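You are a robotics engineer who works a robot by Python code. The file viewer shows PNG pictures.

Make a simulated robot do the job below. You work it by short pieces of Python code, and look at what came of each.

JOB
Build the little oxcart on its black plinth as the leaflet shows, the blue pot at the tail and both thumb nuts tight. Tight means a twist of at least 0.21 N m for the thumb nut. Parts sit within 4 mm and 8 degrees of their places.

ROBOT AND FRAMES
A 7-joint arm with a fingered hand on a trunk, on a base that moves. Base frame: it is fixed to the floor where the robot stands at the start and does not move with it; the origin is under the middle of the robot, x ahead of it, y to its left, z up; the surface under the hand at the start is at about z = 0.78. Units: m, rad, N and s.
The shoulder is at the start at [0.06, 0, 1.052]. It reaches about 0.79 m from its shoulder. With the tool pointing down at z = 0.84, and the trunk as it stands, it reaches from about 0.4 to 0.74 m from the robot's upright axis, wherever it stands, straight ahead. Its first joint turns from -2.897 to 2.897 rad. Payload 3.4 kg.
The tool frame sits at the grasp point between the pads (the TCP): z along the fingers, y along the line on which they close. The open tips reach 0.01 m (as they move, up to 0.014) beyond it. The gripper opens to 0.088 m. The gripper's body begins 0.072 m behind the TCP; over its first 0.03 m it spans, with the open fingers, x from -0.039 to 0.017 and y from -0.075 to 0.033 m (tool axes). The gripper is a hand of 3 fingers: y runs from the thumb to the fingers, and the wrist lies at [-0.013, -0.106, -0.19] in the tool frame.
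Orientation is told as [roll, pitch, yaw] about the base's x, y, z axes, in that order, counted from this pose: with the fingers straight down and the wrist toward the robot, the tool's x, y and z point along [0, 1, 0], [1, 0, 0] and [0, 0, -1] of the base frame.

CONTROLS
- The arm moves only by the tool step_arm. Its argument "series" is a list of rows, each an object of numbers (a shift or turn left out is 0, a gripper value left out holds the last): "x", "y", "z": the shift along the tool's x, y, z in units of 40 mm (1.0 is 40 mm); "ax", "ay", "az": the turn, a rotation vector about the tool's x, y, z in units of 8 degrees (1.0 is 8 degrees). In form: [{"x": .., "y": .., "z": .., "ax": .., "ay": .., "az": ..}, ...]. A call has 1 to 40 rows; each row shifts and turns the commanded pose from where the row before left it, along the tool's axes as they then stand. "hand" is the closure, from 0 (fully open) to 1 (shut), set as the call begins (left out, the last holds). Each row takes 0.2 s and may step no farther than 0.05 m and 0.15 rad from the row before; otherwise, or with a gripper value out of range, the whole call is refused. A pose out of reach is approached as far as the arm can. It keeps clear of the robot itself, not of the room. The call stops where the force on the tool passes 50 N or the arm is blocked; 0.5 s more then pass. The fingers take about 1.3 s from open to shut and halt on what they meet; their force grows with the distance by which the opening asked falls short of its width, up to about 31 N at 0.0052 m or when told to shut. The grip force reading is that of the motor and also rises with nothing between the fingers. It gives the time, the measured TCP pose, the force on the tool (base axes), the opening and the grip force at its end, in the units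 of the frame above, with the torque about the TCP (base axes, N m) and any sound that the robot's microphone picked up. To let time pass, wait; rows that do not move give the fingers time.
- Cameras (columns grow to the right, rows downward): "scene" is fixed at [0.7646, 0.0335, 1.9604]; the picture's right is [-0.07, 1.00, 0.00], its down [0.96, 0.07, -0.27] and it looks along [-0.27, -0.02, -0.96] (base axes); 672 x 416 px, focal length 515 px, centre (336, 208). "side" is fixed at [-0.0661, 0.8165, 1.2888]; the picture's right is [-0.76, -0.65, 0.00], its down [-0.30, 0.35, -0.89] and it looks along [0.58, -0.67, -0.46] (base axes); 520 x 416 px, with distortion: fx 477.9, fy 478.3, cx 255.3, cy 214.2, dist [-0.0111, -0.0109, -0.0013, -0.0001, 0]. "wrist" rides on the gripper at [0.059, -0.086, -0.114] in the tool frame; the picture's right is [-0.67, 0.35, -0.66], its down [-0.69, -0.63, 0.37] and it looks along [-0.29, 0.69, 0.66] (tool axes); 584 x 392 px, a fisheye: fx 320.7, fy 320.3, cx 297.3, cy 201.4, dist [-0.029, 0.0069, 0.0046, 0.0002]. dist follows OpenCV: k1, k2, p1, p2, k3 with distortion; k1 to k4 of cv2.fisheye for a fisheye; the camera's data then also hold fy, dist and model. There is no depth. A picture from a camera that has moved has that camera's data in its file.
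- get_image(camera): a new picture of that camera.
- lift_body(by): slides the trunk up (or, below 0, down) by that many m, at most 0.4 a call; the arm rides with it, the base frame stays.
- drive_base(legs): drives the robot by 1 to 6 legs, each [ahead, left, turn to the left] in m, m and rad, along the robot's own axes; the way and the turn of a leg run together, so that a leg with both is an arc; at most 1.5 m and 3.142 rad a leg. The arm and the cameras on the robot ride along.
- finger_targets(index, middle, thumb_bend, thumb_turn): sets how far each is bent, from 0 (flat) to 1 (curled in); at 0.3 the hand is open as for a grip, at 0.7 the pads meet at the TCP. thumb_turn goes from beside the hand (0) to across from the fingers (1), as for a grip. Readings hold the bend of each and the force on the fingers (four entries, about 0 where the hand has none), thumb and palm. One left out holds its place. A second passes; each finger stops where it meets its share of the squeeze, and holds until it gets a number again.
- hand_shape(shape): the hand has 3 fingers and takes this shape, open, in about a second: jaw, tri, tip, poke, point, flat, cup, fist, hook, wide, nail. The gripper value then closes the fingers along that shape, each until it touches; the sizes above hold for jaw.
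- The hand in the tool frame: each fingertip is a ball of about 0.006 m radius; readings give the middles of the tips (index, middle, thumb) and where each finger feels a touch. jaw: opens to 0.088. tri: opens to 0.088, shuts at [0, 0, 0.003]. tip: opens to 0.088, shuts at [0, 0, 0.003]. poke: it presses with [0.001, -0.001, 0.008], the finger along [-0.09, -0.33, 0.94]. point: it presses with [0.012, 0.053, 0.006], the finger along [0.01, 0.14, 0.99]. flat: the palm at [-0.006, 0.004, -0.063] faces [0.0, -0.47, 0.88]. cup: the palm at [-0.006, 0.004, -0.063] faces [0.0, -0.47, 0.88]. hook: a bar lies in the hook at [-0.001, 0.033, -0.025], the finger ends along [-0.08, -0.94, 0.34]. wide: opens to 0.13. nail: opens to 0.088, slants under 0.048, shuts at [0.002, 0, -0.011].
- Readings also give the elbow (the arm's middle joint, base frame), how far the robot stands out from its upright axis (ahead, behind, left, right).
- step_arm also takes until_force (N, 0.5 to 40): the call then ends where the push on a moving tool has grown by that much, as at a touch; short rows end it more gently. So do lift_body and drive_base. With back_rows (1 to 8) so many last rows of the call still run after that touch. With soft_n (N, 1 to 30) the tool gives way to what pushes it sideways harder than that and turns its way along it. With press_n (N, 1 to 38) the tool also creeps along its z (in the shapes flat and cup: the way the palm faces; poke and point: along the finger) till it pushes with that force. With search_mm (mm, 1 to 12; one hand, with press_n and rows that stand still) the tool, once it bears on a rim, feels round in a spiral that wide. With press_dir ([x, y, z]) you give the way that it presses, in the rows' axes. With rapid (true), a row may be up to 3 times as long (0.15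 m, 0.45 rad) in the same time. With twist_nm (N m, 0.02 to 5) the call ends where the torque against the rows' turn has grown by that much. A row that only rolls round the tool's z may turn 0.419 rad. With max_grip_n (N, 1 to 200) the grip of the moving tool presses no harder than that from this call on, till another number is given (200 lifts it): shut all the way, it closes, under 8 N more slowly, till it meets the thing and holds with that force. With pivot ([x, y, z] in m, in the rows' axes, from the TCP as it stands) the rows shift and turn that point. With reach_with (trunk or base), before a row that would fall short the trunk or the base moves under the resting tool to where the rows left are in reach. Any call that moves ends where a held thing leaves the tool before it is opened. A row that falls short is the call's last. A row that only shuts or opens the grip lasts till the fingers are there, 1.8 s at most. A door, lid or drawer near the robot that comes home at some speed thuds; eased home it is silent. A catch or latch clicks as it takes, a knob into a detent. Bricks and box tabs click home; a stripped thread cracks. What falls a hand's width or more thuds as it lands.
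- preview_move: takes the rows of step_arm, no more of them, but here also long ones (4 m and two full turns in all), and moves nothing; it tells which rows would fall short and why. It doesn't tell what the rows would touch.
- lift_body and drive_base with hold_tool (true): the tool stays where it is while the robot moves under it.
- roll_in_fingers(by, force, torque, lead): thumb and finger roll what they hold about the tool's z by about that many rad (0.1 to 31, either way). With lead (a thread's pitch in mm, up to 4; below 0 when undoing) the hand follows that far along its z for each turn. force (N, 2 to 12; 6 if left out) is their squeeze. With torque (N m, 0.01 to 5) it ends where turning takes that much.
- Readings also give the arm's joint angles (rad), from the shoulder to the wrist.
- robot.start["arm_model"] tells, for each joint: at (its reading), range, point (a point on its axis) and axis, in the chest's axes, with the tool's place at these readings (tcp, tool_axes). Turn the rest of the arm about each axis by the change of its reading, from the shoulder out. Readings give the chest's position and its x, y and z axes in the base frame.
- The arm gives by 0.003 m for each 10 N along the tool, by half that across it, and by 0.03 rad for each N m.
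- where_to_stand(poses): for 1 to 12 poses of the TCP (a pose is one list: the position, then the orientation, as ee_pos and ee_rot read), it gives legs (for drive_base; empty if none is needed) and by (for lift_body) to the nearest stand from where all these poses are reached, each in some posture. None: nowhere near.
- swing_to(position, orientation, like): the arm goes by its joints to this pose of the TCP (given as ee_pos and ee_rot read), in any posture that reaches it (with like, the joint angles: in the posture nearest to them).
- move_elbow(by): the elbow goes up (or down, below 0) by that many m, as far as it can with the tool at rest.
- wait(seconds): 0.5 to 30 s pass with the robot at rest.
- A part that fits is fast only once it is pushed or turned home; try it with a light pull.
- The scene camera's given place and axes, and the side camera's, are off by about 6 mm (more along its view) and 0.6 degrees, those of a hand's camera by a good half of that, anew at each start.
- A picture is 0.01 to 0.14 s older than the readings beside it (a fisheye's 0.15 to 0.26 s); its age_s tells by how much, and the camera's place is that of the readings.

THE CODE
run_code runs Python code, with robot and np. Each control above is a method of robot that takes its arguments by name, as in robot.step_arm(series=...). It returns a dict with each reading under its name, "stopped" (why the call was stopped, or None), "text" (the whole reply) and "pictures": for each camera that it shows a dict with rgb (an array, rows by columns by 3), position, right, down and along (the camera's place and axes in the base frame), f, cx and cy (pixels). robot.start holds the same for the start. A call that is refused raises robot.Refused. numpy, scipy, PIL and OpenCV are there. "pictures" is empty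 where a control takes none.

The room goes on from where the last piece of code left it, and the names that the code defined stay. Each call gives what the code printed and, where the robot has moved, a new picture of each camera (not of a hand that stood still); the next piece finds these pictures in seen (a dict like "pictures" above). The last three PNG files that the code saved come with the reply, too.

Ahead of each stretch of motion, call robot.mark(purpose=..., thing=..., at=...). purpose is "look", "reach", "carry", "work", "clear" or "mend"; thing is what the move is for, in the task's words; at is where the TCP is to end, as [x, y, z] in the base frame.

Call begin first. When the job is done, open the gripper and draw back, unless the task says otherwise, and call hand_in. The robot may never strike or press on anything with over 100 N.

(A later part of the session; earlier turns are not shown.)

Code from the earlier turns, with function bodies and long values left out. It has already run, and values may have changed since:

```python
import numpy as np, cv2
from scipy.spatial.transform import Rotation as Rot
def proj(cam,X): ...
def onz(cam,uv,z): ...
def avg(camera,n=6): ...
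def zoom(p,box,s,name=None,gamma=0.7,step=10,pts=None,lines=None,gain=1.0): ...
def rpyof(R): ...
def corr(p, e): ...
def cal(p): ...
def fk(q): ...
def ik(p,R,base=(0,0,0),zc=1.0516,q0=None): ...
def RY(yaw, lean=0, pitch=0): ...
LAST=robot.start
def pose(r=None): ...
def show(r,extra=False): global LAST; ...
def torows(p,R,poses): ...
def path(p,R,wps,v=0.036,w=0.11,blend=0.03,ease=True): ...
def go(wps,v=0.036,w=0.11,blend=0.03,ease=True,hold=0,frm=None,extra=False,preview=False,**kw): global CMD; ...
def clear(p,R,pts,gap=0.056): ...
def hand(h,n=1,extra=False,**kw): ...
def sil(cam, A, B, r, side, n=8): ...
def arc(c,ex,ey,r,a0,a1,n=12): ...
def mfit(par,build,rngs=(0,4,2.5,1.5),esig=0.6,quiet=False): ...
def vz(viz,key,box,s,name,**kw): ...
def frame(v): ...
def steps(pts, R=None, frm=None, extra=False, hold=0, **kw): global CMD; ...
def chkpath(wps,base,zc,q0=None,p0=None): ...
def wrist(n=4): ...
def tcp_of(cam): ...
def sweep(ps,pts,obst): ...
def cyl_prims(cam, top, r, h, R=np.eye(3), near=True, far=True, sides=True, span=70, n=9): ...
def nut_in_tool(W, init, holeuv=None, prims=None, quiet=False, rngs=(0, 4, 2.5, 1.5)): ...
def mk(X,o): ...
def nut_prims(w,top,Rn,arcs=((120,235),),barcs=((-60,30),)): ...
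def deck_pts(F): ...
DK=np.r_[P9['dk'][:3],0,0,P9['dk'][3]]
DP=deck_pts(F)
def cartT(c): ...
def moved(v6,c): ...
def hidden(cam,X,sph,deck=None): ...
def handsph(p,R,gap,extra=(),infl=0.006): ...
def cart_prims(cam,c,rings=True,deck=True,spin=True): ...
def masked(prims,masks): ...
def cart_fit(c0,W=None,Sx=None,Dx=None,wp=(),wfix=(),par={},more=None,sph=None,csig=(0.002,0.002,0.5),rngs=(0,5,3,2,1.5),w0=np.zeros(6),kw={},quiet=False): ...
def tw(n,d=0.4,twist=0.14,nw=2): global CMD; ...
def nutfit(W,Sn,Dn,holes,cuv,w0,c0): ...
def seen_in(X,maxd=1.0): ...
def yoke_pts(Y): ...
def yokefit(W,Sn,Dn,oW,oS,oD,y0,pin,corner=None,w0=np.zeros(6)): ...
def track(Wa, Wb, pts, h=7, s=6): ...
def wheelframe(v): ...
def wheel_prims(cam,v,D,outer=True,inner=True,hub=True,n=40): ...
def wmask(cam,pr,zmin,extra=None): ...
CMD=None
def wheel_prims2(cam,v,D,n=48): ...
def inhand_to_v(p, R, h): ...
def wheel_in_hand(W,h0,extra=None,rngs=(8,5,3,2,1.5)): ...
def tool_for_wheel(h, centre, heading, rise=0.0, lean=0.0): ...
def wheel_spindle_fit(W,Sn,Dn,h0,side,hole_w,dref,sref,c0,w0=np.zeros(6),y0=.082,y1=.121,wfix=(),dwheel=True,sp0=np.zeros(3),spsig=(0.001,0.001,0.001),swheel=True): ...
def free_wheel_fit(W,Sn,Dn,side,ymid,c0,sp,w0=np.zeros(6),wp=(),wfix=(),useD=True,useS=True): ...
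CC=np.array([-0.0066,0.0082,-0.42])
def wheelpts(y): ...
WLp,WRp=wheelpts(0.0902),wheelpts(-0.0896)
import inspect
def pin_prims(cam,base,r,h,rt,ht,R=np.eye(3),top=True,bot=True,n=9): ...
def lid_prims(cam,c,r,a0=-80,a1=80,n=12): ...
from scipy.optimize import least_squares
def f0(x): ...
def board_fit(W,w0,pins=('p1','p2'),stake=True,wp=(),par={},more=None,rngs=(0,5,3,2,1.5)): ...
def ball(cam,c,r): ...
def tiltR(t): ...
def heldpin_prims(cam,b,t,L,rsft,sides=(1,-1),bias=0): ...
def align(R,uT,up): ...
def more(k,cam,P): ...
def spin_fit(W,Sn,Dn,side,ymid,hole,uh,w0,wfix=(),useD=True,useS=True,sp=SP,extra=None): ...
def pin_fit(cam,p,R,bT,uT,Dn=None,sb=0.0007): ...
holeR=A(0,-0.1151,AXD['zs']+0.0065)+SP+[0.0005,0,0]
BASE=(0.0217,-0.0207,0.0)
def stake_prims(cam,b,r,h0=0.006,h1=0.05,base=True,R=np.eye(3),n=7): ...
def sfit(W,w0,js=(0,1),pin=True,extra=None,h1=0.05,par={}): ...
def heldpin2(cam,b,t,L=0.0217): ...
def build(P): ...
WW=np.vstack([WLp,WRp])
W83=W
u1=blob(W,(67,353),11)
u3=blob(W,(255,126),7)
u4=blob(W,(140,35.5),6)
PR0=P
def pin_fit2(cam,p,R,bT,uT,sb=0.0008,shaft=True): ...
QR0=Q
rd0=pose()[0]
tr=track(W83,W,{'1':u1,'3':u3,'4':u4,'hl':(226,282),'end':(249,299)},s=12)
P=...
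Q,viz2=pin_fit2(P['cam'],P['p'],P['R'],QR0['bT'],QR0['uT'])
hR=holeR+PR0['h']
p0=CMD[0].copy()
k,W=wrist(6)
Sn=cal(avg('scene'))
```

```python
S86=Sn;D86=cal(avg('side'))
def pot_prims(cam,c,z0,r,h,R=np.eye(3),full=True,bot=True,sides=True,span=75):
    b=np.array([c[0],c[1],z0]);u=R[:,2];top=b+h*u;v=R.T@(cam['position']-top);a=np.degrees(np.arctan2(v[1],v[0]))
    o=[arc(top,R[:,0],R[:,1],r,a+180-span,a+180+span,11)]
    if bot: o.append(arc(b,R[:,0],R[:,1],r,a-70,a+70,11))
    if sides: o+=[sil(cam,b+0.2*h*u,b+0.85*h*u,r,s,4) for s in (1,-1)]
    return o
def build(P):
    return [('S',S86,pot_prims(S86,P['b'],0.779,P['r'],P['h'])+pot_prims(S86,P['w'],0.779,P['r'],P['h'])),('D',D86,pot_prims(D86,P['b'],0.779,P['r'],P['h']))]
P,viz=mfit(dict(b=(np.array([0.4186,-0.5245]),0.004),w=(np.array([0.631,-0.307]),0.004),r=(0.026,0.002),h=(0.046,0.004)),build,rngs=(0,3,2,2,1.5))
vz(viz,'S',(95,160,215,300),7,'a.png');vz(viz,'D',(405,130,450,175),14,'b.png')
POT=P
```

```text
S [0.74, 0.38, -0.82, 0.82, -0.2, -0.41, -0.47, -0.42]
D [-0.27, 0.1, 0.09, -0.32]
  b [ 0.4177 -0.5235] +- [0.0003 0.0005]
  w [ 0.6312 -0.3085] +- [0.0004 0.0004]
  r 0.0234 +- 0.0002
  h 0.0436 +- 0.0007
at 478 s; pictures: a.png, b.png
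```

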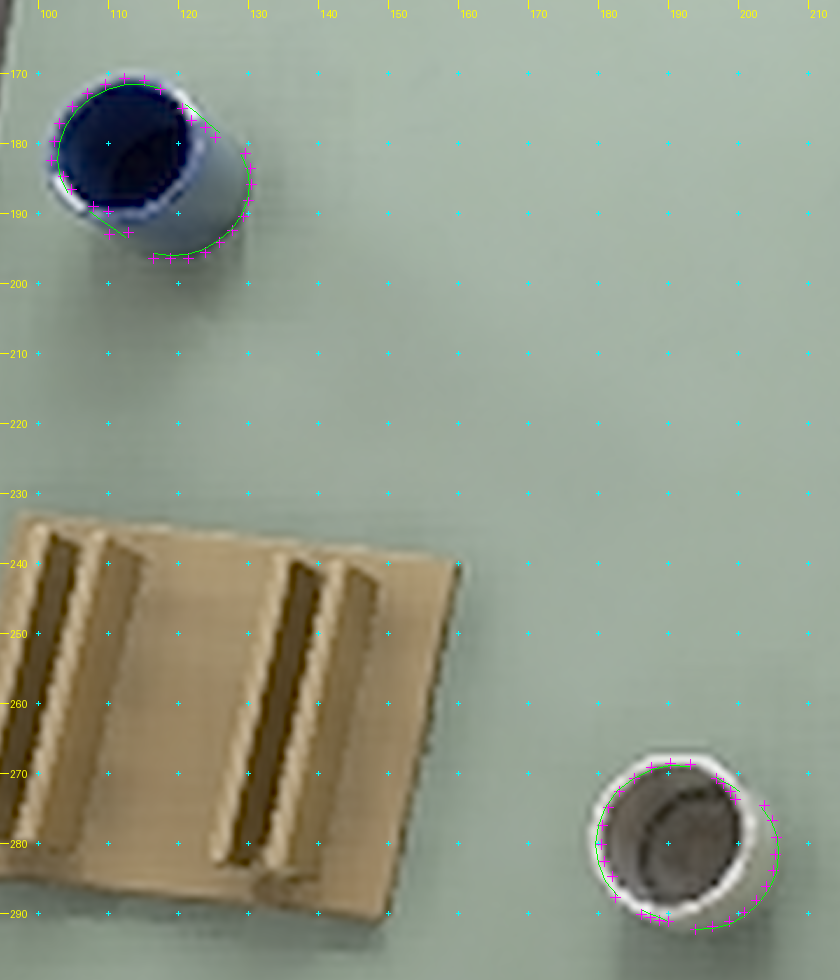

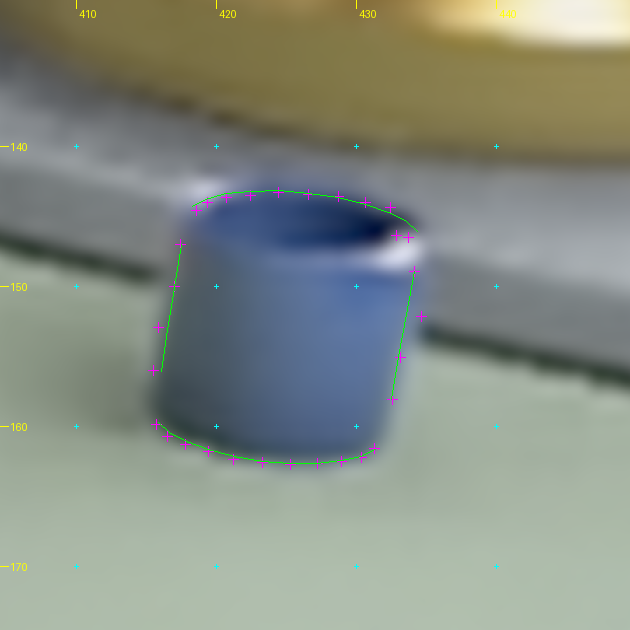

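```python
p,R=CMD
Rb=RY(-70);hvb=np.array([0.418,-0.526,0.862])
wps=[(p+[0,-0.012,0.014],R),(np.array([0.44,-0.19,0.935]),RY(-8,-5)),(np.array([0.425,-0.42,0.92]),RY(-55)),(hvb+[0,0.005,0.025],Rb),(hvb,Rb)]
ps=go(wps,v=0.036,w=0.12,blend=0.02,preview=True)
q=chkpath(ps[::2]+[ps[-1]],BASE,1.048,np.array(LAST['joint angles']))
print([clear(p,R,WRp,0.03)[0] for p,R in ps[:8]])
```

```text
15 every row is in reach
fingertips at the last pose, as now bent (base frame): [[0.423, -0.534, 0.859], [0.412, -0.525, 0.909], [0.415, -0.514, 0.86]]
[ 0.438 -0.116  0.904] [-1.29 -1.47 -1.45  2.33 -1.6   0.95  0.56] 0.0 0.0 elbow [ 0.04 -0.28  1.08]
[ 0.439 -0.173  0.929] [-1.24 -1.47 -1.37  2.25 -1.59  1.05  0.56] 0.0 0.0 elbow [ 0.03 -0.28  1.08]
[ 0.437 -0.24   0.932] [-1.21 -1.47 -1.37  2.16 -1.68  1.11  0.65] 0.0 0.0 elbow [ 0.02 -0.27  1.08]
[ 0.433 -0.305  0.928] [-1.21 -1.47 -1.4   2.05 -1.79  1.16  0.76] 0.0 0.0 elbow [ 0.02 -0.27  1.08]
[ 0.428 -0.37   0.923] [-1.25 -1.47 -1.44  1.89 -1.89  1.21  0.86] 0.0 0.0 elbow [ 0.03 -0.28  1.08]
[ 0.424 -0.436  0.915] [-1.33 -1.47 -1.49  1.68 -1.97  1.24  0.94] 0.0 0.0 elbow [ 0.05 -0.28  1.08]
[ 0.419 -0.502  0.893] [-1.43 -1.47 -1.57  1.4  -1.99  1.18  0.97] 0.0 0.0 elbow [ 0.08 -0.28  1.08]
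[ 0.418 -0.526  0.862] [-1.49 -1.47 -1.68  1.28 -1.97  1.09  0.99] 0.0 0.0 elbow [ 0.1  -0.28  1.07]
[ 0.418 -0.526  0.862] [-1.49 -1.47 -1.68  1.28 -1.97  1.09  0.99] 0.0 0.0 elbow [ 0.1  -0.28  1.07]
[np.float64(20.6), np.float64(45.0), np.float64(75.0), np.float64(106.0), np.float64(123.1), np.float64(132.6), np.float64(146.1), np.float64(163.3)]
at 478 s; pictures: scene, wrist, side
```

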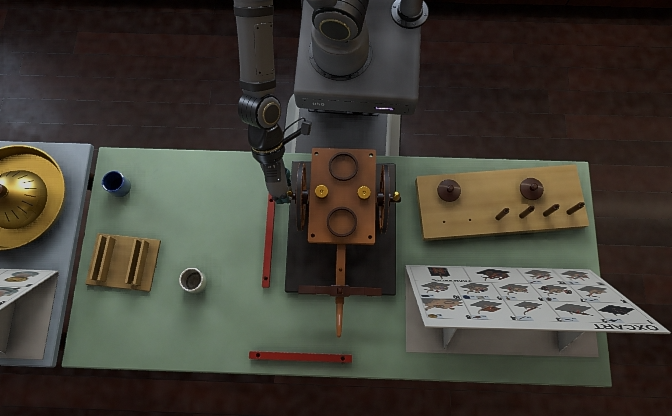

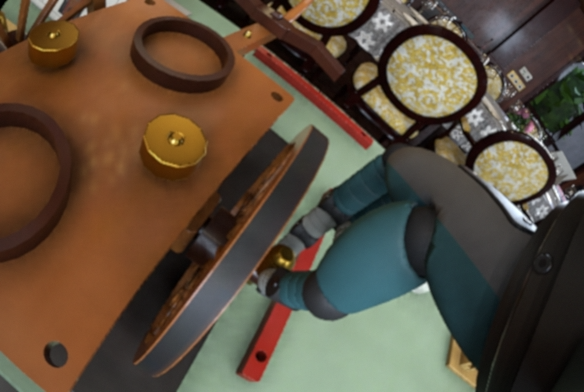

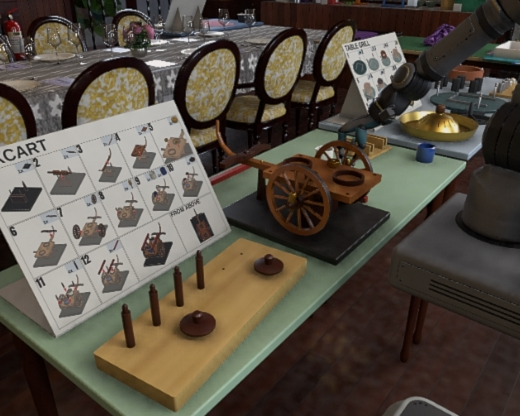

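```python
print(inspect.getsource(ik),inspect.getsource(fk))
qa=np.array(LAST['joint angles'])
hvb2=np.array([0.418,-0.526,0.875])
qb,e,a=ik(hvb2,Rb,BASE,1.048,np.array([0.9,0.6,0,1.5,0,0.8,0.]));print(qb,e,a)
def ik_near(p,R,q0):
    def f(q):
        pp,RR,_=fk(q)[:3];return np.r_[(pp+[BASE[0],BASE[1],1.048]-p)*1000,Rot.from_matrix(RR@R.T).as_rotvec()*300,(q-q0)*0.3]
    return least_squares(f,q0).x
qa2=ik_near(np.array([0.44,-0.16,0.94]),RY(0,-9),qa);print(qa2)
for t in np.linspace(0,1,11):
    q=qa2+t*(qb-qa2);pp,RR,J=fk(q)[:3];print(np.round(pp+[BASE[0],BASE[1],1.048],3),np.round(np.degrees(rpyof(RR))),np.round(J[3]+[BASE[0],BASE[1],1.048],2))
```

```text
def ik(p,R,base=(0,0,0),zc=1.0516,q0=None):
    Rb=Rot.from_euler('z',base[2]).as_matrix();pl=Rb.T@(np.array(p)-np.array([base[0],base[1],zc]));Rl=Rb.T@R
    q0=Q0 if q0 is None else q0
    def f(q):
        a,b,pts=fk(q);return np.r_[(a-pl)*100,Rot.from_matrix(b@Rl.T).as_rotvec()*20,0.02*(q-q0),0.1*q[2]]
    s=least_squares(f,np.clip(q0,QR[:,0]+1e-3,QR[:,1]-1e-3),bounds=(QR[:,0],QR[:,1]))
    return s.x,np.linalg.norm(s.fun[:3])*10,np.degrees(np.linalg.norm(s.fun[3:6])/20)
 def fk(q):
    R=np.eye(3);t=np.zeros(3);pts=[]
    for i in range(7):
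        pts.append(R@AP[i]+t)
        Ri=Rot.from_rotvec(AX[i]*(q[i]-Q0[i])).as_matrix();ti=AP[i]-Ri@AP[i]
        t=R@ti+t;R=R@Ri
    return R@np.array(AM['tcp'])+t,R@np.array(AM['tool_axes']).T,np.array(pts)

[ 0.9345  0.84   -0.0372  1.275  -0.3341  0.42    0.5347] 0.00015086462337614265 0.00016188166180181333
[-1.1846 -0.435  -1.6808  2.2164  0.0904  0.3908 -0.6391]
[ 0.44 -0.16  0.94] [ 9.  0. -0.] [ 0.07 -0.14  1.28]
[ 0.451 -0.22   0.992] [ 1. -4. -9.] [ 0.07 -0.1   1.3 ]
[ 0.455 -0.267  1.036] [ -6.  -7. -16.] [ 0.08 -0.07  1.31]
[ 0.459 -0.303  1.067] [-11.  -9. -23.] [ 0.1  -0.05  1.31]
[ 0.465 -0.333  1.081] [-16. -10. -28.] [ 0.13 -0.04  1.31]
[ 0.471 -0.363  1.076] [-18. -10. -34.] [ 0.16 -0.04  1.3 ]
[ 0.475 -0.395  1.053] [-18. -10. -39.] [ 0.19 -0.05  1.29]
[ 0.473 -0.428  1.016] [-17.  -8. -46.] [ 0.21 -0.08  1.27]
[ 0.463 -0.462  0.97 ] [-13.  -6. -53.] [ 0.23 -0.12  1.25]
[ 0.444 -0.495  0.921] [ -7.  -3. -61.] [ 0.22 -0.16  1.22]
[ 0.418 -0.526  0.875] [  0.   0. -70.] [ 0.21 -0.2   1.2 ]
at 478 s; pictures: none, as the robot has not moved
```

```python
DKC=moved(DK,CC);Fd,Rd=frame(DKC);print(DKC)
ringT=Fd(-0.0621,0,0);ringF=Fd(0.0621,0,0);print(ringT,ringF)
Rt=RY(-86)
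wp2=wps+[(hvb+[0,0,-0.05],Rb),(hvb+[0,0.02,0.08],Rb),(np.array([0.39,-0.2,1.02]),RY(-80)),(np.array([0.372,0.011,1.02]),Rt),(np.array([0.372,0.011,0.94]),Rt)]
ps2=path(*CMD,wp2,0.045,0.14,0.01,False);print(len(ps2));print(robot.preview_move(series=torows(*CMD,ps2)[:40])['text'])
```

```text
[0.4341 0.0129 0.904  0.     0.     2.1032]
[0.372  0.0106 0.904 ] [0.4961 0.0152 0.904 ]
29
every row is in reach
fingertips at the last pose, as now bent (base frame): [[0.375, 0.003, 0.937], [0.366, 0.014, 0.987], [0.373, 0.024, 0.938]]
at 478 s; pictures: scene, wrist, side
```

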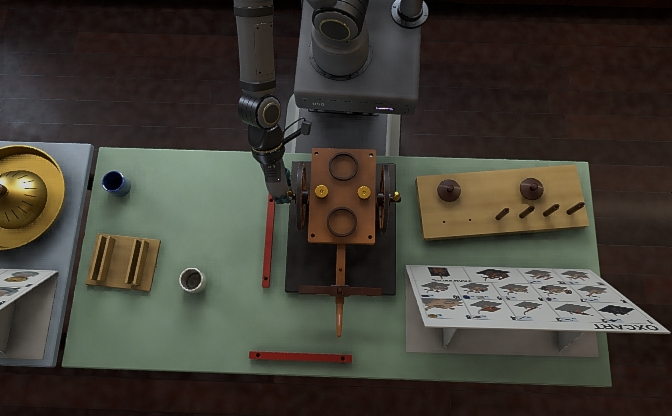

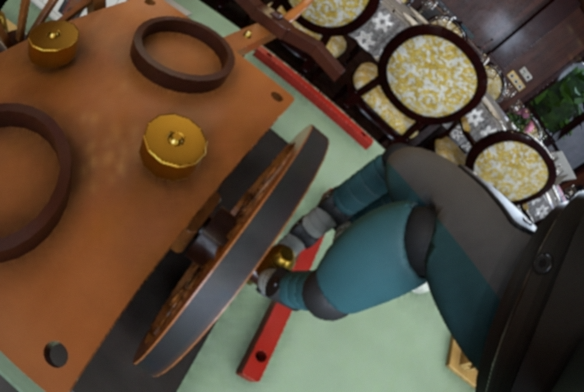

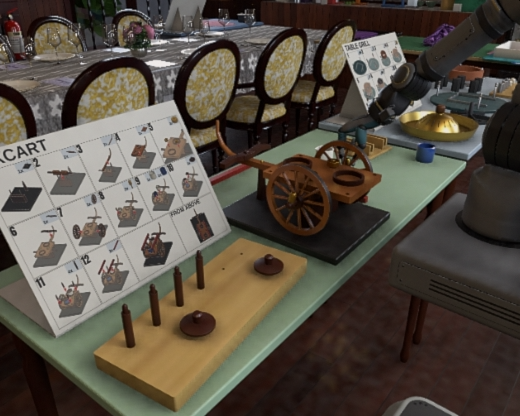

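```python
robot.mark(purpose='clear',thing='second linchpin',at=[0.438,-0.12,0.91])
r=hand(0.70,n=2)
robot.mark(purpose='reach',thing='blue pot',at=[0.418,-0.524,0.812])
r=go(wps,v=0.036,w=0.12,blend=0.02,hold=1,hand=0.1)
r=show(robot.hand_shape(shape='jaw'))
k,W=wrist(6);print(k,LAST['fingertips'],LAST['elbow'])
Dn=cal(avg('side'));Sn=cal(avg('scene'))
zoom(W,(130,170,350,392),4,'a.png',step=10,gamma=0.6)
zoom(Sn,(270,160,420,230),7,'b.png',gamma=0.6,step=10)
```

```text
t 479.8 stop None pos [0.4405, -0.1053, 0.8957] rpy [ 9.05 -0.06  2.41] F [-0.5, 0.4, 0.6] T [-0.02, 0.04, 0.0] gap 0.0241 grip 0.0 q [-1.41 -0.45 -1.82  2.34  0.08  0.19 -0.61]
t 483.7 stop None pos [0.4185, -0.5257, 0.8627] rpy [  0.11   0.06 -70.07] F [-0.2, -0.5, -0.7] T [0.0, -0.02, 0.01] gap 0.0781 grip 0.0 q [-1.74 -1.01 -2.4   1.25 -1.28  0.66  1.  ]
  rows 16 err mm [0.5 0.3 0.7] deg [ 0.09 -0.09 -0.07]
t 484.6 stop None pos [0.4186, -0.5255, 0.8626] rpy [  0.11   0.06 -70.07] F [0.3, -0.6, 0.0] T [-0.03, -0.02, 0.0] gap 0.0802 grip 0.0 q [-1.75 -1.01 -2.4   1.25 -1.28  0.66  1.  ]
W87 [[0.0041, 0.0462, 0.0025], [-0.0088, 0.0446, 0.0039], [0.0001, -0.0505, 0.001]] [0.1453, -0.2467, 1.1621]
at 485 s; pictures: scene, wrist, side, a.png, b.png
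```

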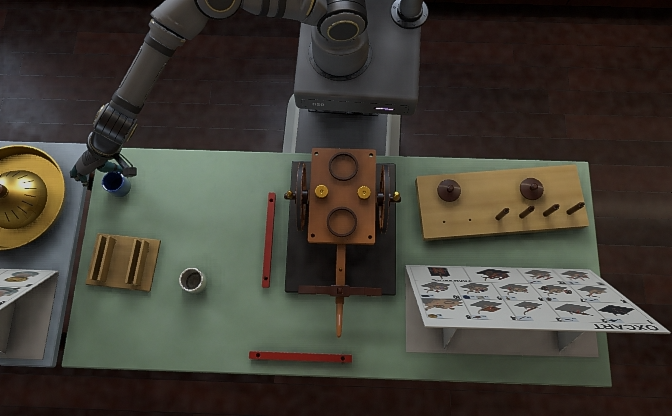

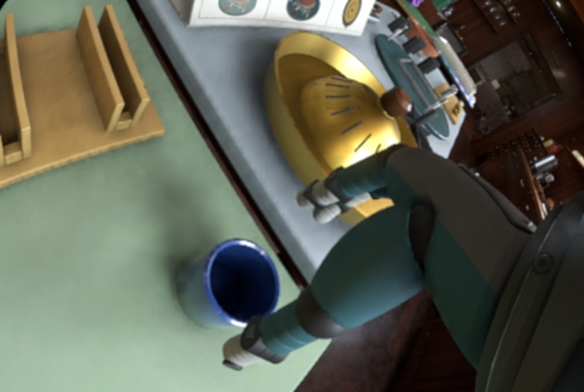

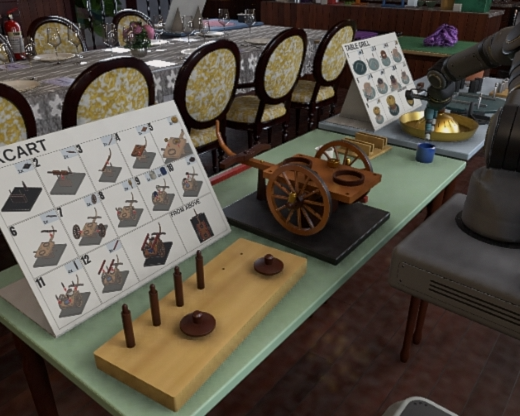

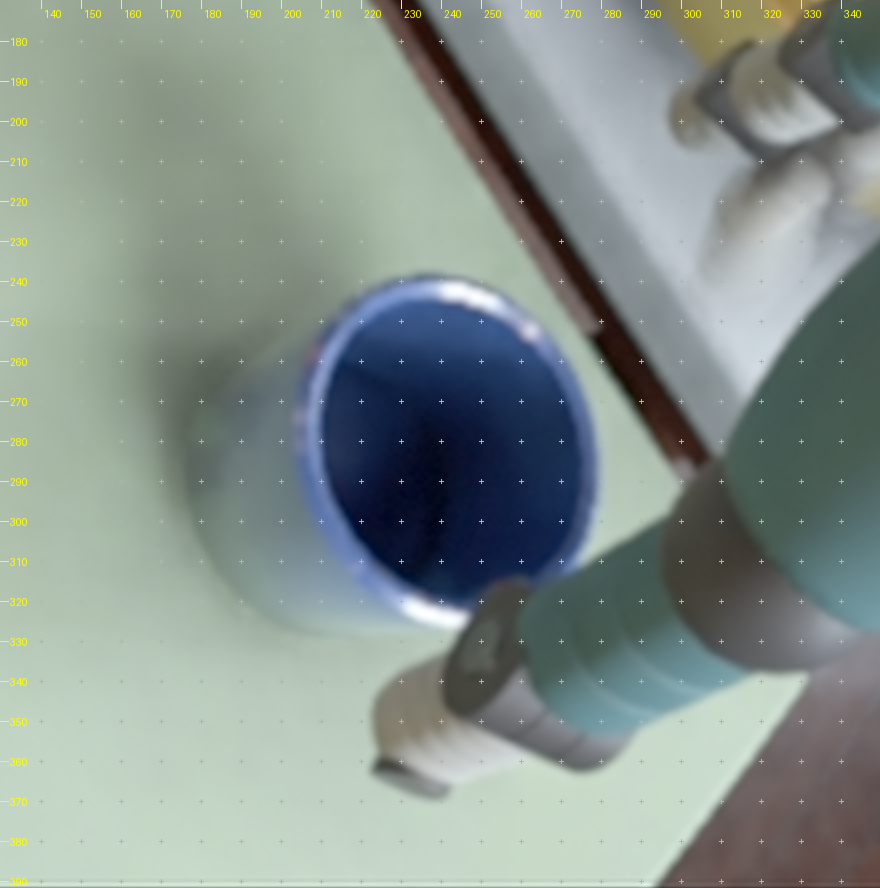

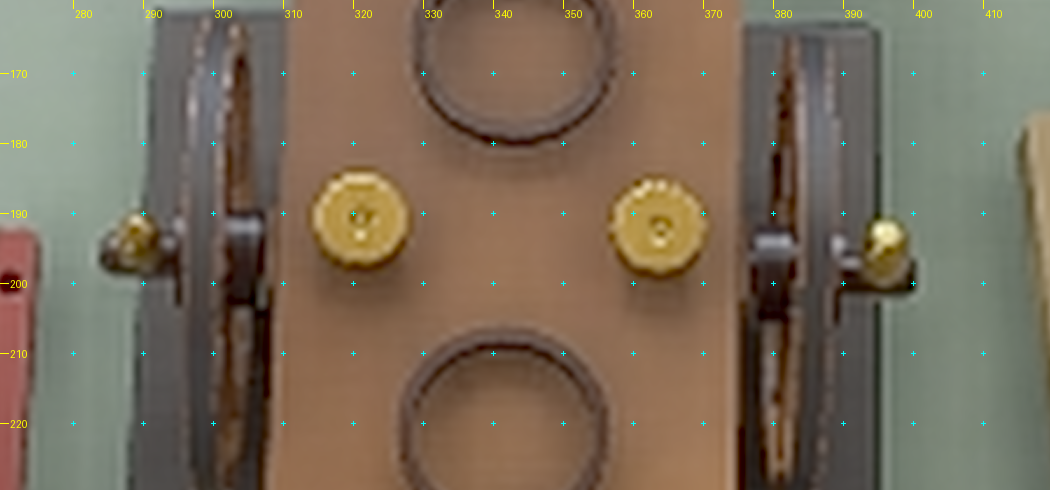

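```python
W87=W;S87=Sn;D87=Dn
def potW(cam,b,r,h,ri,R=np.eye(3),a_out=(100,240),a_in=(-70,240),a_bot=(-65,15),sides=()):
    b=np.array(b,float);u=R[:,2];top=b+h*u;v=R.T@(cam['position']-top);a=np.degrees(np.arctan2(v[1],v[0]));o=[]
    if a_out: o.append(arc(top-0.0005*u,R[:,0],R[:,1],r,a+a_out[0],a+a_out[1],14))
    if a_in: o.append(arc(top,R[:,0],R[:,1],ri,a+a_in[0],a+a_in[1],22))
    if a_bot: o.append(arc(b+0.0005*u,R[:,0],R[:,1],r,a+a_bot[0],a+a_bot[1],9))
    o+=[sil(cam,b+0.15*h*u,b+0.85*h*u,r,s,5) for s in sides]
    return o
def build(P):
    cam=corr(W87,P['w']);b=[*P['b'],0.779]
    return [('W',cam,potW(cam,b,P['r'],P['h'],P['ri'],a_out=(150,280),a_in=(145,425),a_bot=(-60,50))),('S',S86,pot_prims(S86,P['b'],0.779,P['r'],P['h'])[1:2]),('D',D86,pot_prims(D86,P['b'],0.779,P['r'],P['h']))]
def f0(x):
    c=corr(W87,x*[.002,.002,.002,.003,.003,.003]);return np.r_[(proj(c,np.array([0.418,-0.524,0.824]))-[242,283]).ravel(),x]
w0=least_squares(f0,np.zeros(6)).x*[.002,.002,.002,.003,.003,.003];print(w0)
P,viz=mfit(dict(w=(w0,np.array([.002,.002,.002,.002,.002,.002])),b=(np.array([0.418,-0.524]),0.002),r=(0.025,0.001),ri=(0.022,0.001),h=(0.045,0.002)),build,rngs=(0,4,3,2,1.5))
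cam=corr(W87,P['w']);pc,Rc=tcp_of(cam);print(pc,(pc-CMD[0])*1000)
vz(viz,'W',(160,220,300,345),7,'a.png');PB=P
```

```text
[-0.0003 -0.0008  0.0002  0.0003 -0.0001  0.0001]
W [0.07, -0.06, 0.12]
S [-0.1]
D [-0.52, -0.09, -0.46, 0.18]
  w [-0.0031  0.0013  0.0037  0.0003  0.0002 -0.0001] +- [0.0007 0.0007 0.0013 0.0019 0.0019 0.002 ]
  b [ 0.4178 -0.5239] +- [0.0004 0.0006]
  r 0.0249 +- 0.0003
  ri 0.022 +- 0.0002
  h 0.0436 +- 0.0005
[ 0.4213 -0.5261  0.8587] [ 3.2531 -0.1439 -3.2641]
at 485 s; pictures: a.png
```

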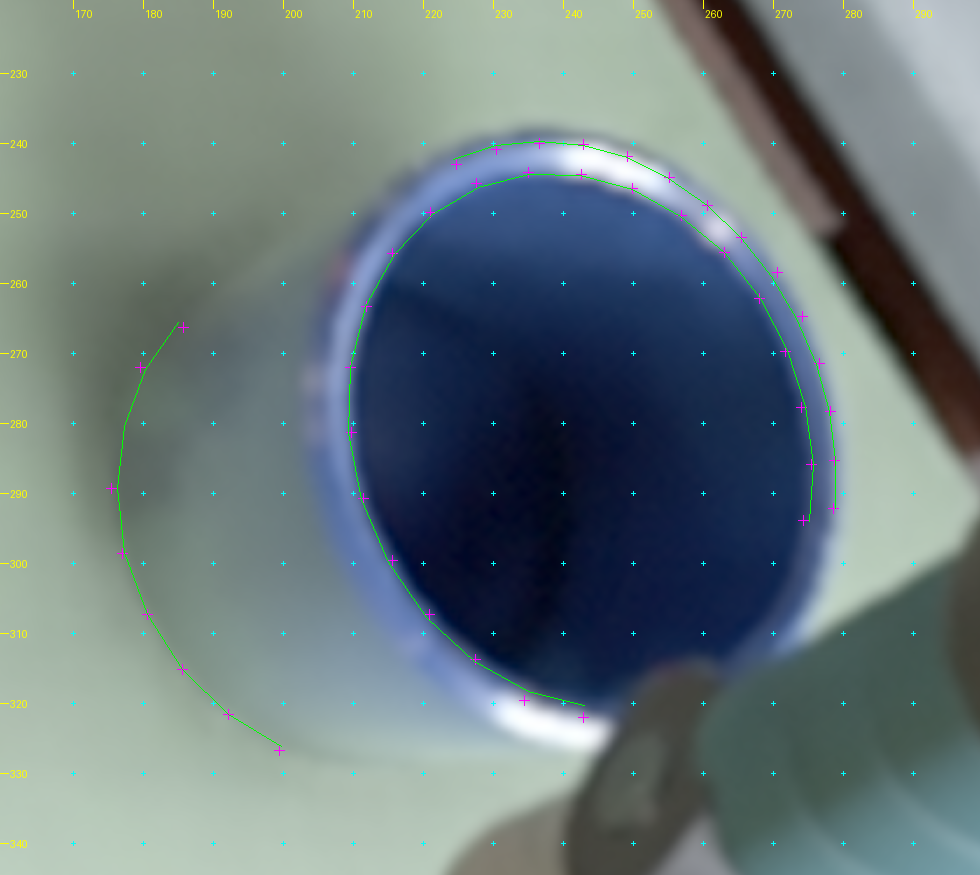

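```python
off=np.array([0.0022,0.0008,-0.0015]);GJ=np.array([-0.0012,-0.001,0.003])
tg=np.array([*PB['b'],0.810])-Rb@GJ-off;print(tg)
r=go([(tg+[0,0,0.025],Rb),(tg,Rb)],v=0.012,hold=1,hand=0.15)
k,W=wrist(4);print(k)
def build(P):
    cam=corr(W,P['w']);b=[*PB['b'],0.779]
    return [('W',cam,potW(cam,b,PB['r'],PB['h'],PB['ri'],a_out=None,a_in=(215,400),a_bot=(-60,20)))]
P,viz=mfit(dict(w=(PB['w']*0.7,np.array([.002,.002,.002,.002,.002,.002]))),build,rngs=(0,5,3,2,1.5))
cam=corr(W,P['w']);pc,Rc=tcp_of(cam);print(pc,(pc-CMD[0])*1000,'pot in tool',Rc.T@(np.array([*PB['b'],0.81])-pc))
vz(viz,'W',(190,170,380,370),4,'a.png')
```

```text
[ 0.4171 -0.5252  0.8145]
t 486.5 stop None pos [0.4197, -0.5257, 0.816] rpy [  0.11   0.17 -70.07] F [0.4, 0.3, 0.3] T [-0.02, 0.05, 0.03] gap 0.0743 grip 0.0 q [-1.69 -1.18 -2.29  1.25 -1.55  0.69  1.12]
  rows 7 err mm [ 2.6 -0.5  1.5] deg [ 0.2  -0.05 -0.07]
W88
W [0.71, -0.45]
  w [-0.0028  0.0012  0.0058 -0.0012 -0.0029  0.0002] +- [0.0003 0.0003 0.0006 0.0019 0.0019 0.002 ]
[ 0.419  -0.5277  0.81  ] [ 1.8808 -2.4986 -4.5224] pot in tool [ 0.0002 -0.004  -0.    ]
at 486 s; pictures: scene, wrist, side, a.png
```

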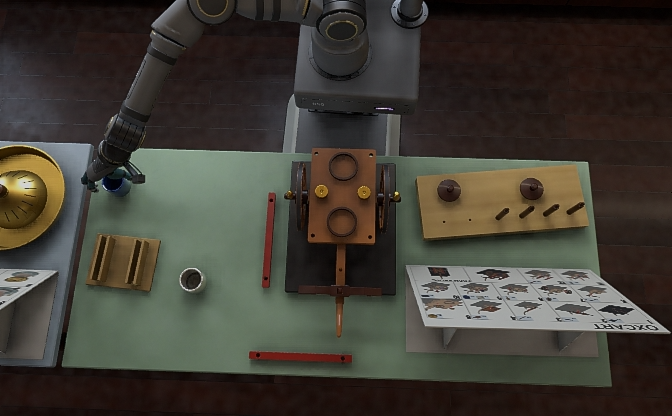

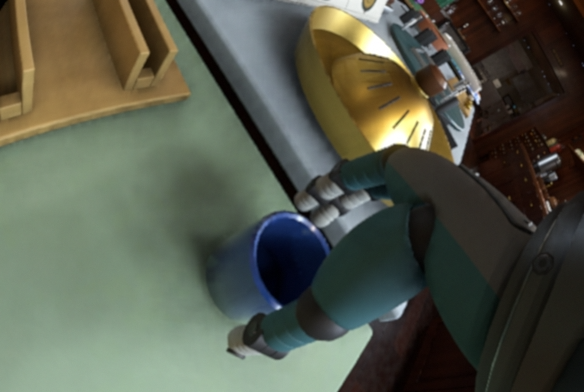

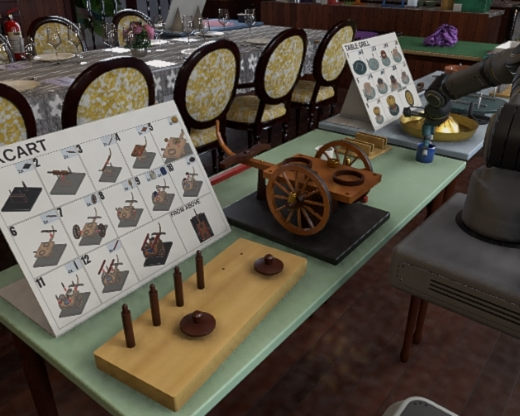

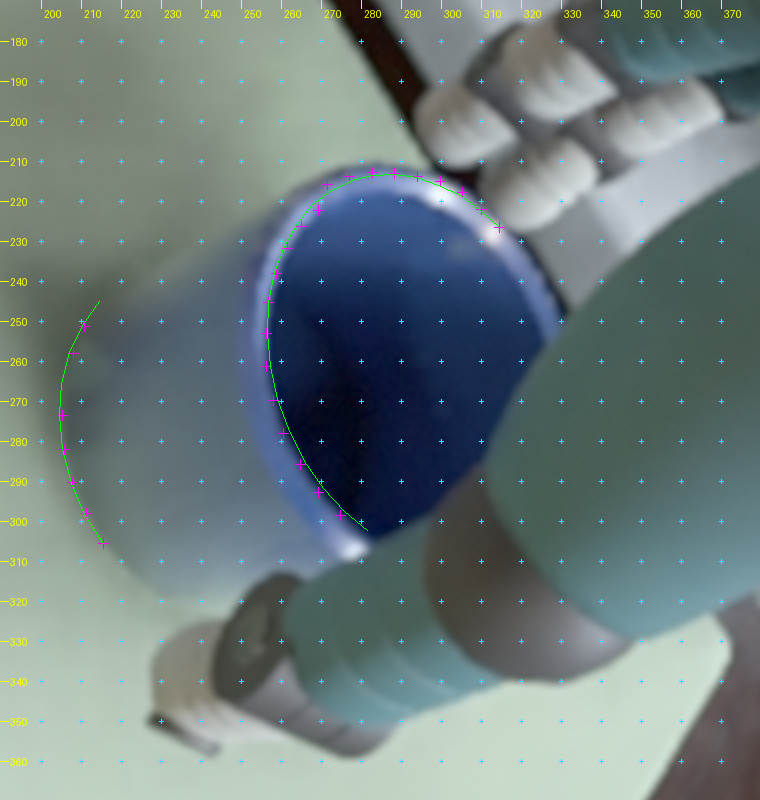

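```python
W88=W
pts_in=np.array([(256.6,250),(258.3,270),(265,286),(275,299),(286,217.8),(300,221.5),(316,234.5),(326,254),(270,223)])
def f0(x):
    c=corr(W88,x*[.003,.003,.003,.002,.002,.002]);X=onz(c,pts_in,0.779+PB['h']);return np.r_[(np.linalg.norm(X[:,:2]-PB['b'],axis=1)-PB['ri'])/0.0003,x]
w0=least_squares(f0,np.zeros(6)).x*[.003,.003,.003,.002,.002,.002];print(w0)
def build(P):
    cam=corr(W,P['w']);b=[*PB['b'],0.779]
    return [('W',cam,potW(cam,b,PB['r'],PB['h'],PB['ri'],a_out=None,a_in=(175,400),a_bot=(-60,40)))]
P,viz=mfit(dict(w=(w0,np.array([.002,.002,.002,.002,.002,.002]))),build,rngs=(0,2,1.5))
cam=corr(W,P['w']);pc,Rc=tcp_of(cam);print(pc,(pc-CMD[0])*1000,'pot in tool',Rc.T@(np.array([*PB['b'],0.81])-pc))
vz(viz,'W',(190,170,380,370),4,'a.png')
Dn=cal(avg('side'));Sn=cal(avg('scene'));ft=pc+np.array(LAST['fingertips'])@Rc.T
zoom(Dn,(405,120,455,170),14,'b.png',pts=proj(Dn,ft),gamma=0.7);zoom(Sn,(75,155,145,205),12,'c.png',pts=proj(Sn,ft),gamma=0.7)
```

```text
[-0.0023 -0.001  -0.0002  0.     -0.0002 -0.    ]
W [-0.13, 0.15]
  w [-0.0022 -0.0008  0.0003  0.0002  0.0009 -0.0004] +- [0.0003 0.0003 0.0005 0.0019 0.0018 0.002 ]
[ 0.4204 -0.525   0.8151] [3.3612 0.1591 0.621 ] pot in tool [-0.0021 -0.002   0.0051]
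at 486 s; pictures: a.png, b.png, c.png
```

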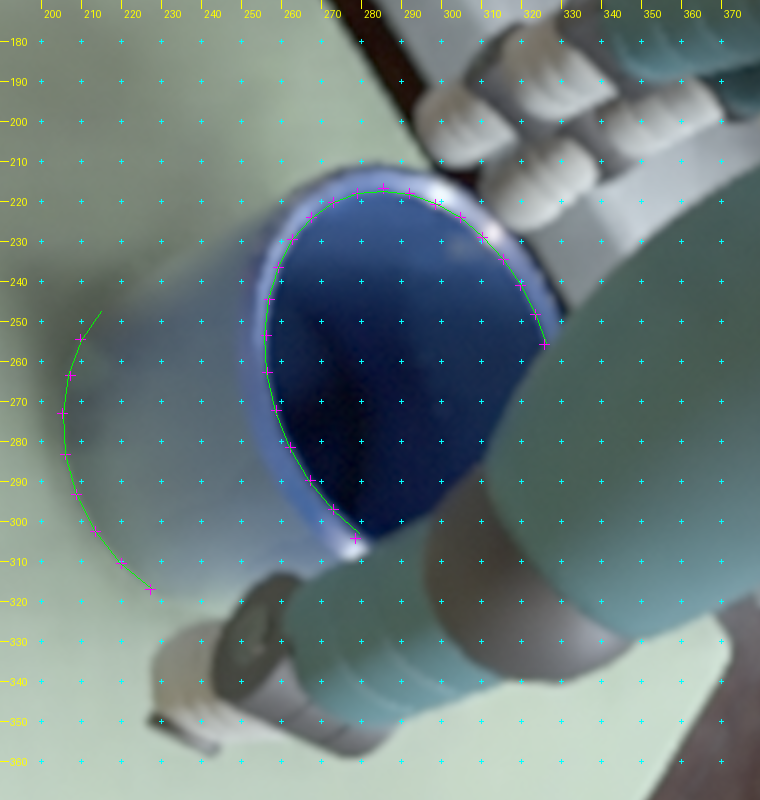

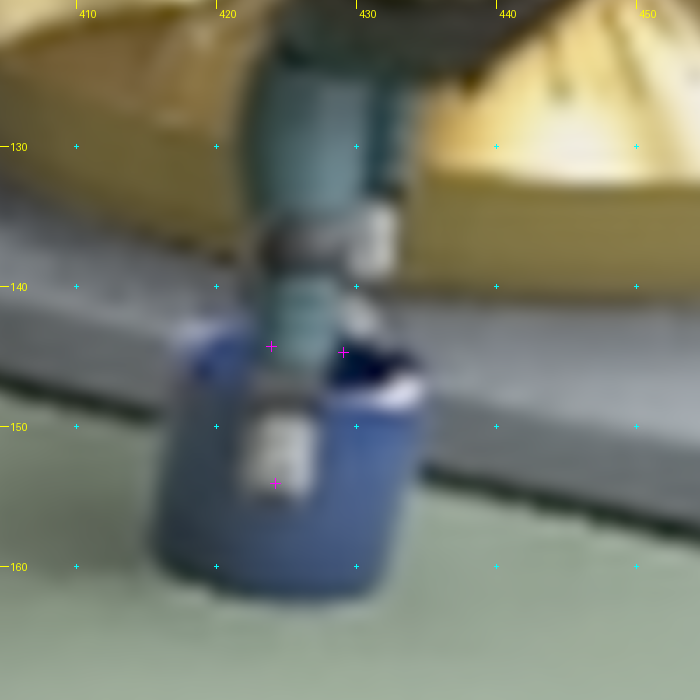

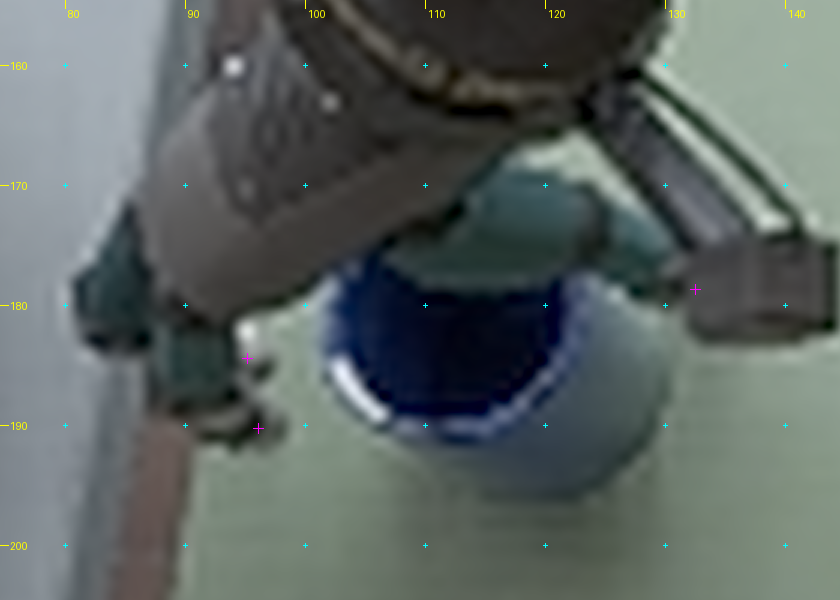

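```python
w88=P['w']
r=hand(1.0,n=2,max_grip_n=12)
print(LAST['fingertips'],LAST.get('touch'),LAST['finger forces'])
assert 0.042<LAST['finger_gap']<0.056
k,W89=wrist(4);print(k)
robot.mark(purpose='carry',thing='blue pot',at=[0.372,0.011,0.94])
p0=CMD[0].copy()
r=steps([p0+[0,0,z] for z in (0.004,0.012,0.024)],hold=2)
k,W=wrist(4);print(k,LAST['fingertips'],LAST.get('touch'))
zoom(W89,(190,170,380,370),4,'a.png',gamma=0.6,step=10);zoom(W,(190,170,380,370),4,'b.png',gamma=0.6,step=10)
```

```text
t 488.6 stop None pos [0.4197, -0.5259, 0.8163] rpy [  0.11   0.06 -70.07] F [-0.8, -0.6, 0.7] T [-0.02, -0.01, 0.0] gap 0.0433 grip 12.2 q [-1.69 -1.18 -2.29  1.25 -1.55  0.69  1.13]
[[0.0049, 0.0266, 0.0044], [-0.0094, 0.0265, 0.0032], [0.0003, -0.0299, 0.0022]] [[0.005, 0.0228, 0.0041], [-0.0077, 0.0234, 0.0034], [0.0001, -0.0265, 0.002]] [7.6, 3.8, 0.0, 0.0, 11.4, 0.0]
W89
t 489.7 stop None pos [0.418, -0.5255, 0.8402] rpy [  0.11   0.06 -70.07] F [-0.3, 0.2, -0.4] T [-0.02, 0.03, -0.03] gap 0.0434 grip 11.8 q [-1.67 -1.14 -2.25  1.25 -1.51  0.72  1.08]
  err mm [ 0.9 -0.3  1.7] ff [8.1, 3.8, 0.0, 0.0, 11.9, 0.0] meanF [-0.03, 0.82, -0.53]
W90 [[0.0049, 0.026, 0.0028], [-0.0094, 0.0265, 0.0032], [0.0, -0.0307, 0.0028]] [[0.0044, 0.0237, 0.0032], [-0.008, 0.0221, 0.0031], [0.0005, -0.027, 0.0031]]
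at 490 s; pictures: scene, wrist, side, a.png, b.png
```

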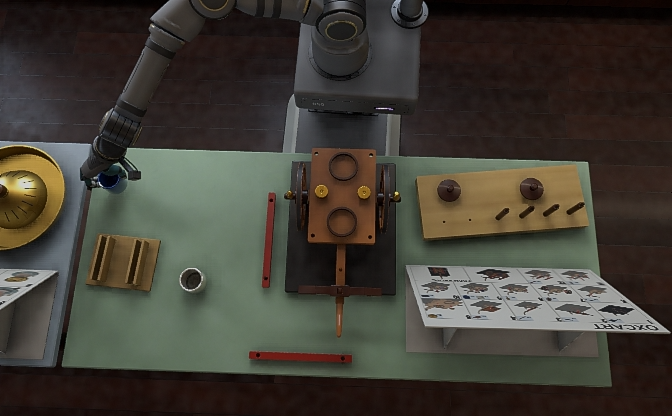

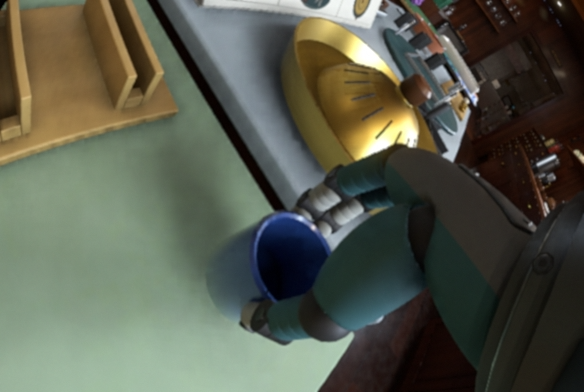

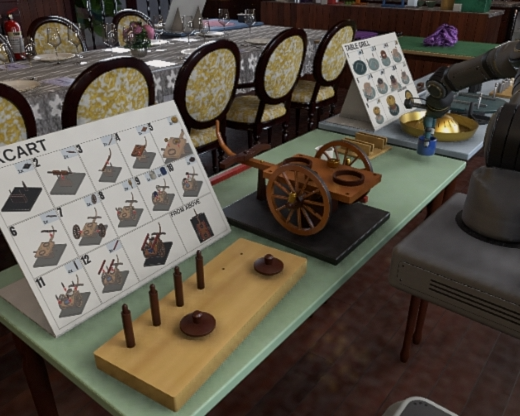

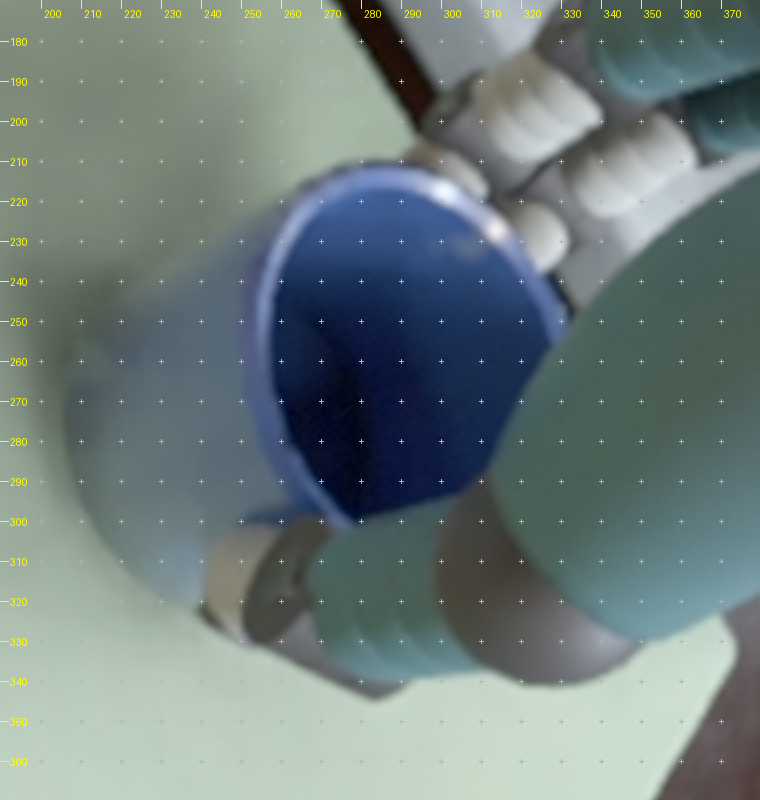

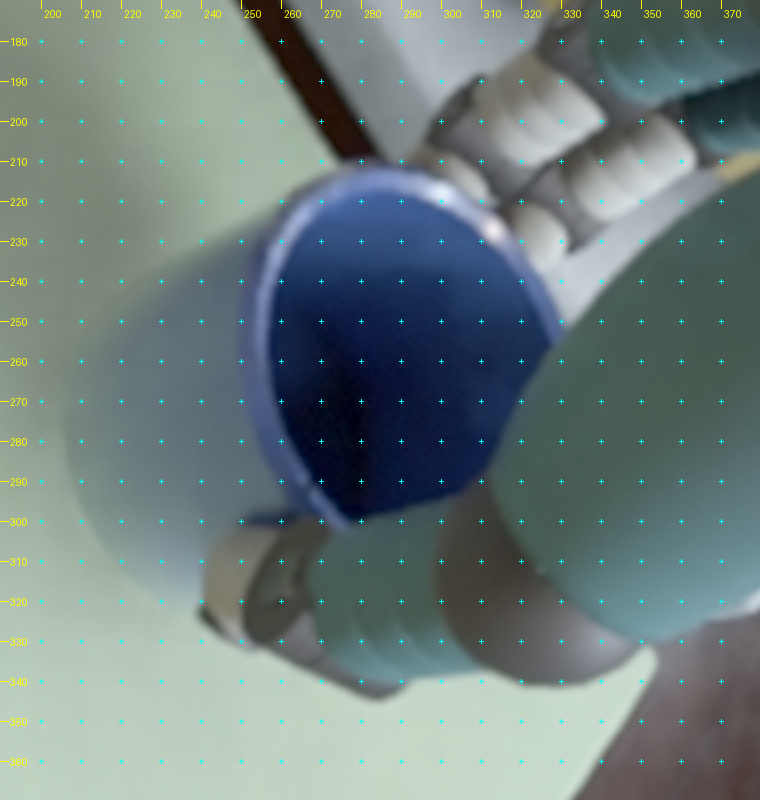

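```python
potT=np.array([-0.0021,-0.0016,0.0361]);off=np.array([0.001,0.0025,0.0])
Rt=RY(-86)
hv=ringT+[0,0,0.019]-Rt@potT-off;print(hv)
wps=[(np.array([0.41,-0.47,0.93]),RY(-72)),(np.array([0.385,-0.22,1.012]),RY(-80)),(np.array([hv[0],hv[1]-0.015,1.012]),Rt),(hv+[0,0,0.025],Rt),(hv,Rt)]
ps=go(wps,v=0.036,preview=True)
th=np.linspace(0,2*np.pi,16);rim=np.c_[0.025*np.cos(th),0.025*np.sin(th),0*th]
print([round(np.linalg.norm(WW[:,None]-(p+R@potT+rim)[None],axis=2).min()*1000) for p,R in ps],[clear(p,R,WW,0.05)[0] for p,R in ps[-5:]])
r=go(wps,v=0.034,hold=2)
k,W=wrist(6);print(k,LAST['fingertips'],LAST.get('touch'),LAST['elbow'])
Dn=cal(avg('side'));Sn=cal(avg('scene'))
zoom(W,(130,170,380,392),4,'a.png',gamma=0.6,step=10);zoom(Dn,(310,120,390,200),10,'b.png',gamma=0.6,step=10);zoom(Sn,(305,130,385,210),10,'c.png',gamma=0.6,step=10)
```

```text
[0.3732 0.0067 0.9591]
20 every row is in reach
fingertips at the last pose, as now bent (base frame): [[0.382, -0.018, 0.957], [0.368, -0.02, 0.957], [0.373, 0.038, 0.957]]
[405, 389, 370, 348, 318, 287, 257, 226, 194, 163, 133, 103, 72, 47, 33, 33, 42, 56, 59, 59] [np.float64(64.3), np.float64(63.3), np.float64(62.3), np.float64(53.6), np.float64(46.6)]
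t 494.4 stop None pos [0.3742, 0.0075, 0.9611] rpy [ -0.06  -0.06 -85.94] F [0.0, 0.0, -0.9] T [-0.03, -0.02, 0.0] gap 0.0428 grip 11.9 q [-1.07 -0.   -0.62  2.21 -0.63  1.27  2.24]
  rows 23 err mm [1.  0.8 2. ] deg [-0.06  0.05  0.06]
W91 [[0.0049, 0.026, 0.0028], [-0.0095, 0.0258, 0.0027], [0.0, -0.0308, 0.0027]] [[0.0047, 0.0231, 0.0032], [-0.0073, 0.0229, 0.0032], [-0.0001, -0.0277, 0.003]] [0.1151, -0.0017, 1.3077]
at 494 s; pictures: scene, wrist, side, a.png, b.png, c.png
```

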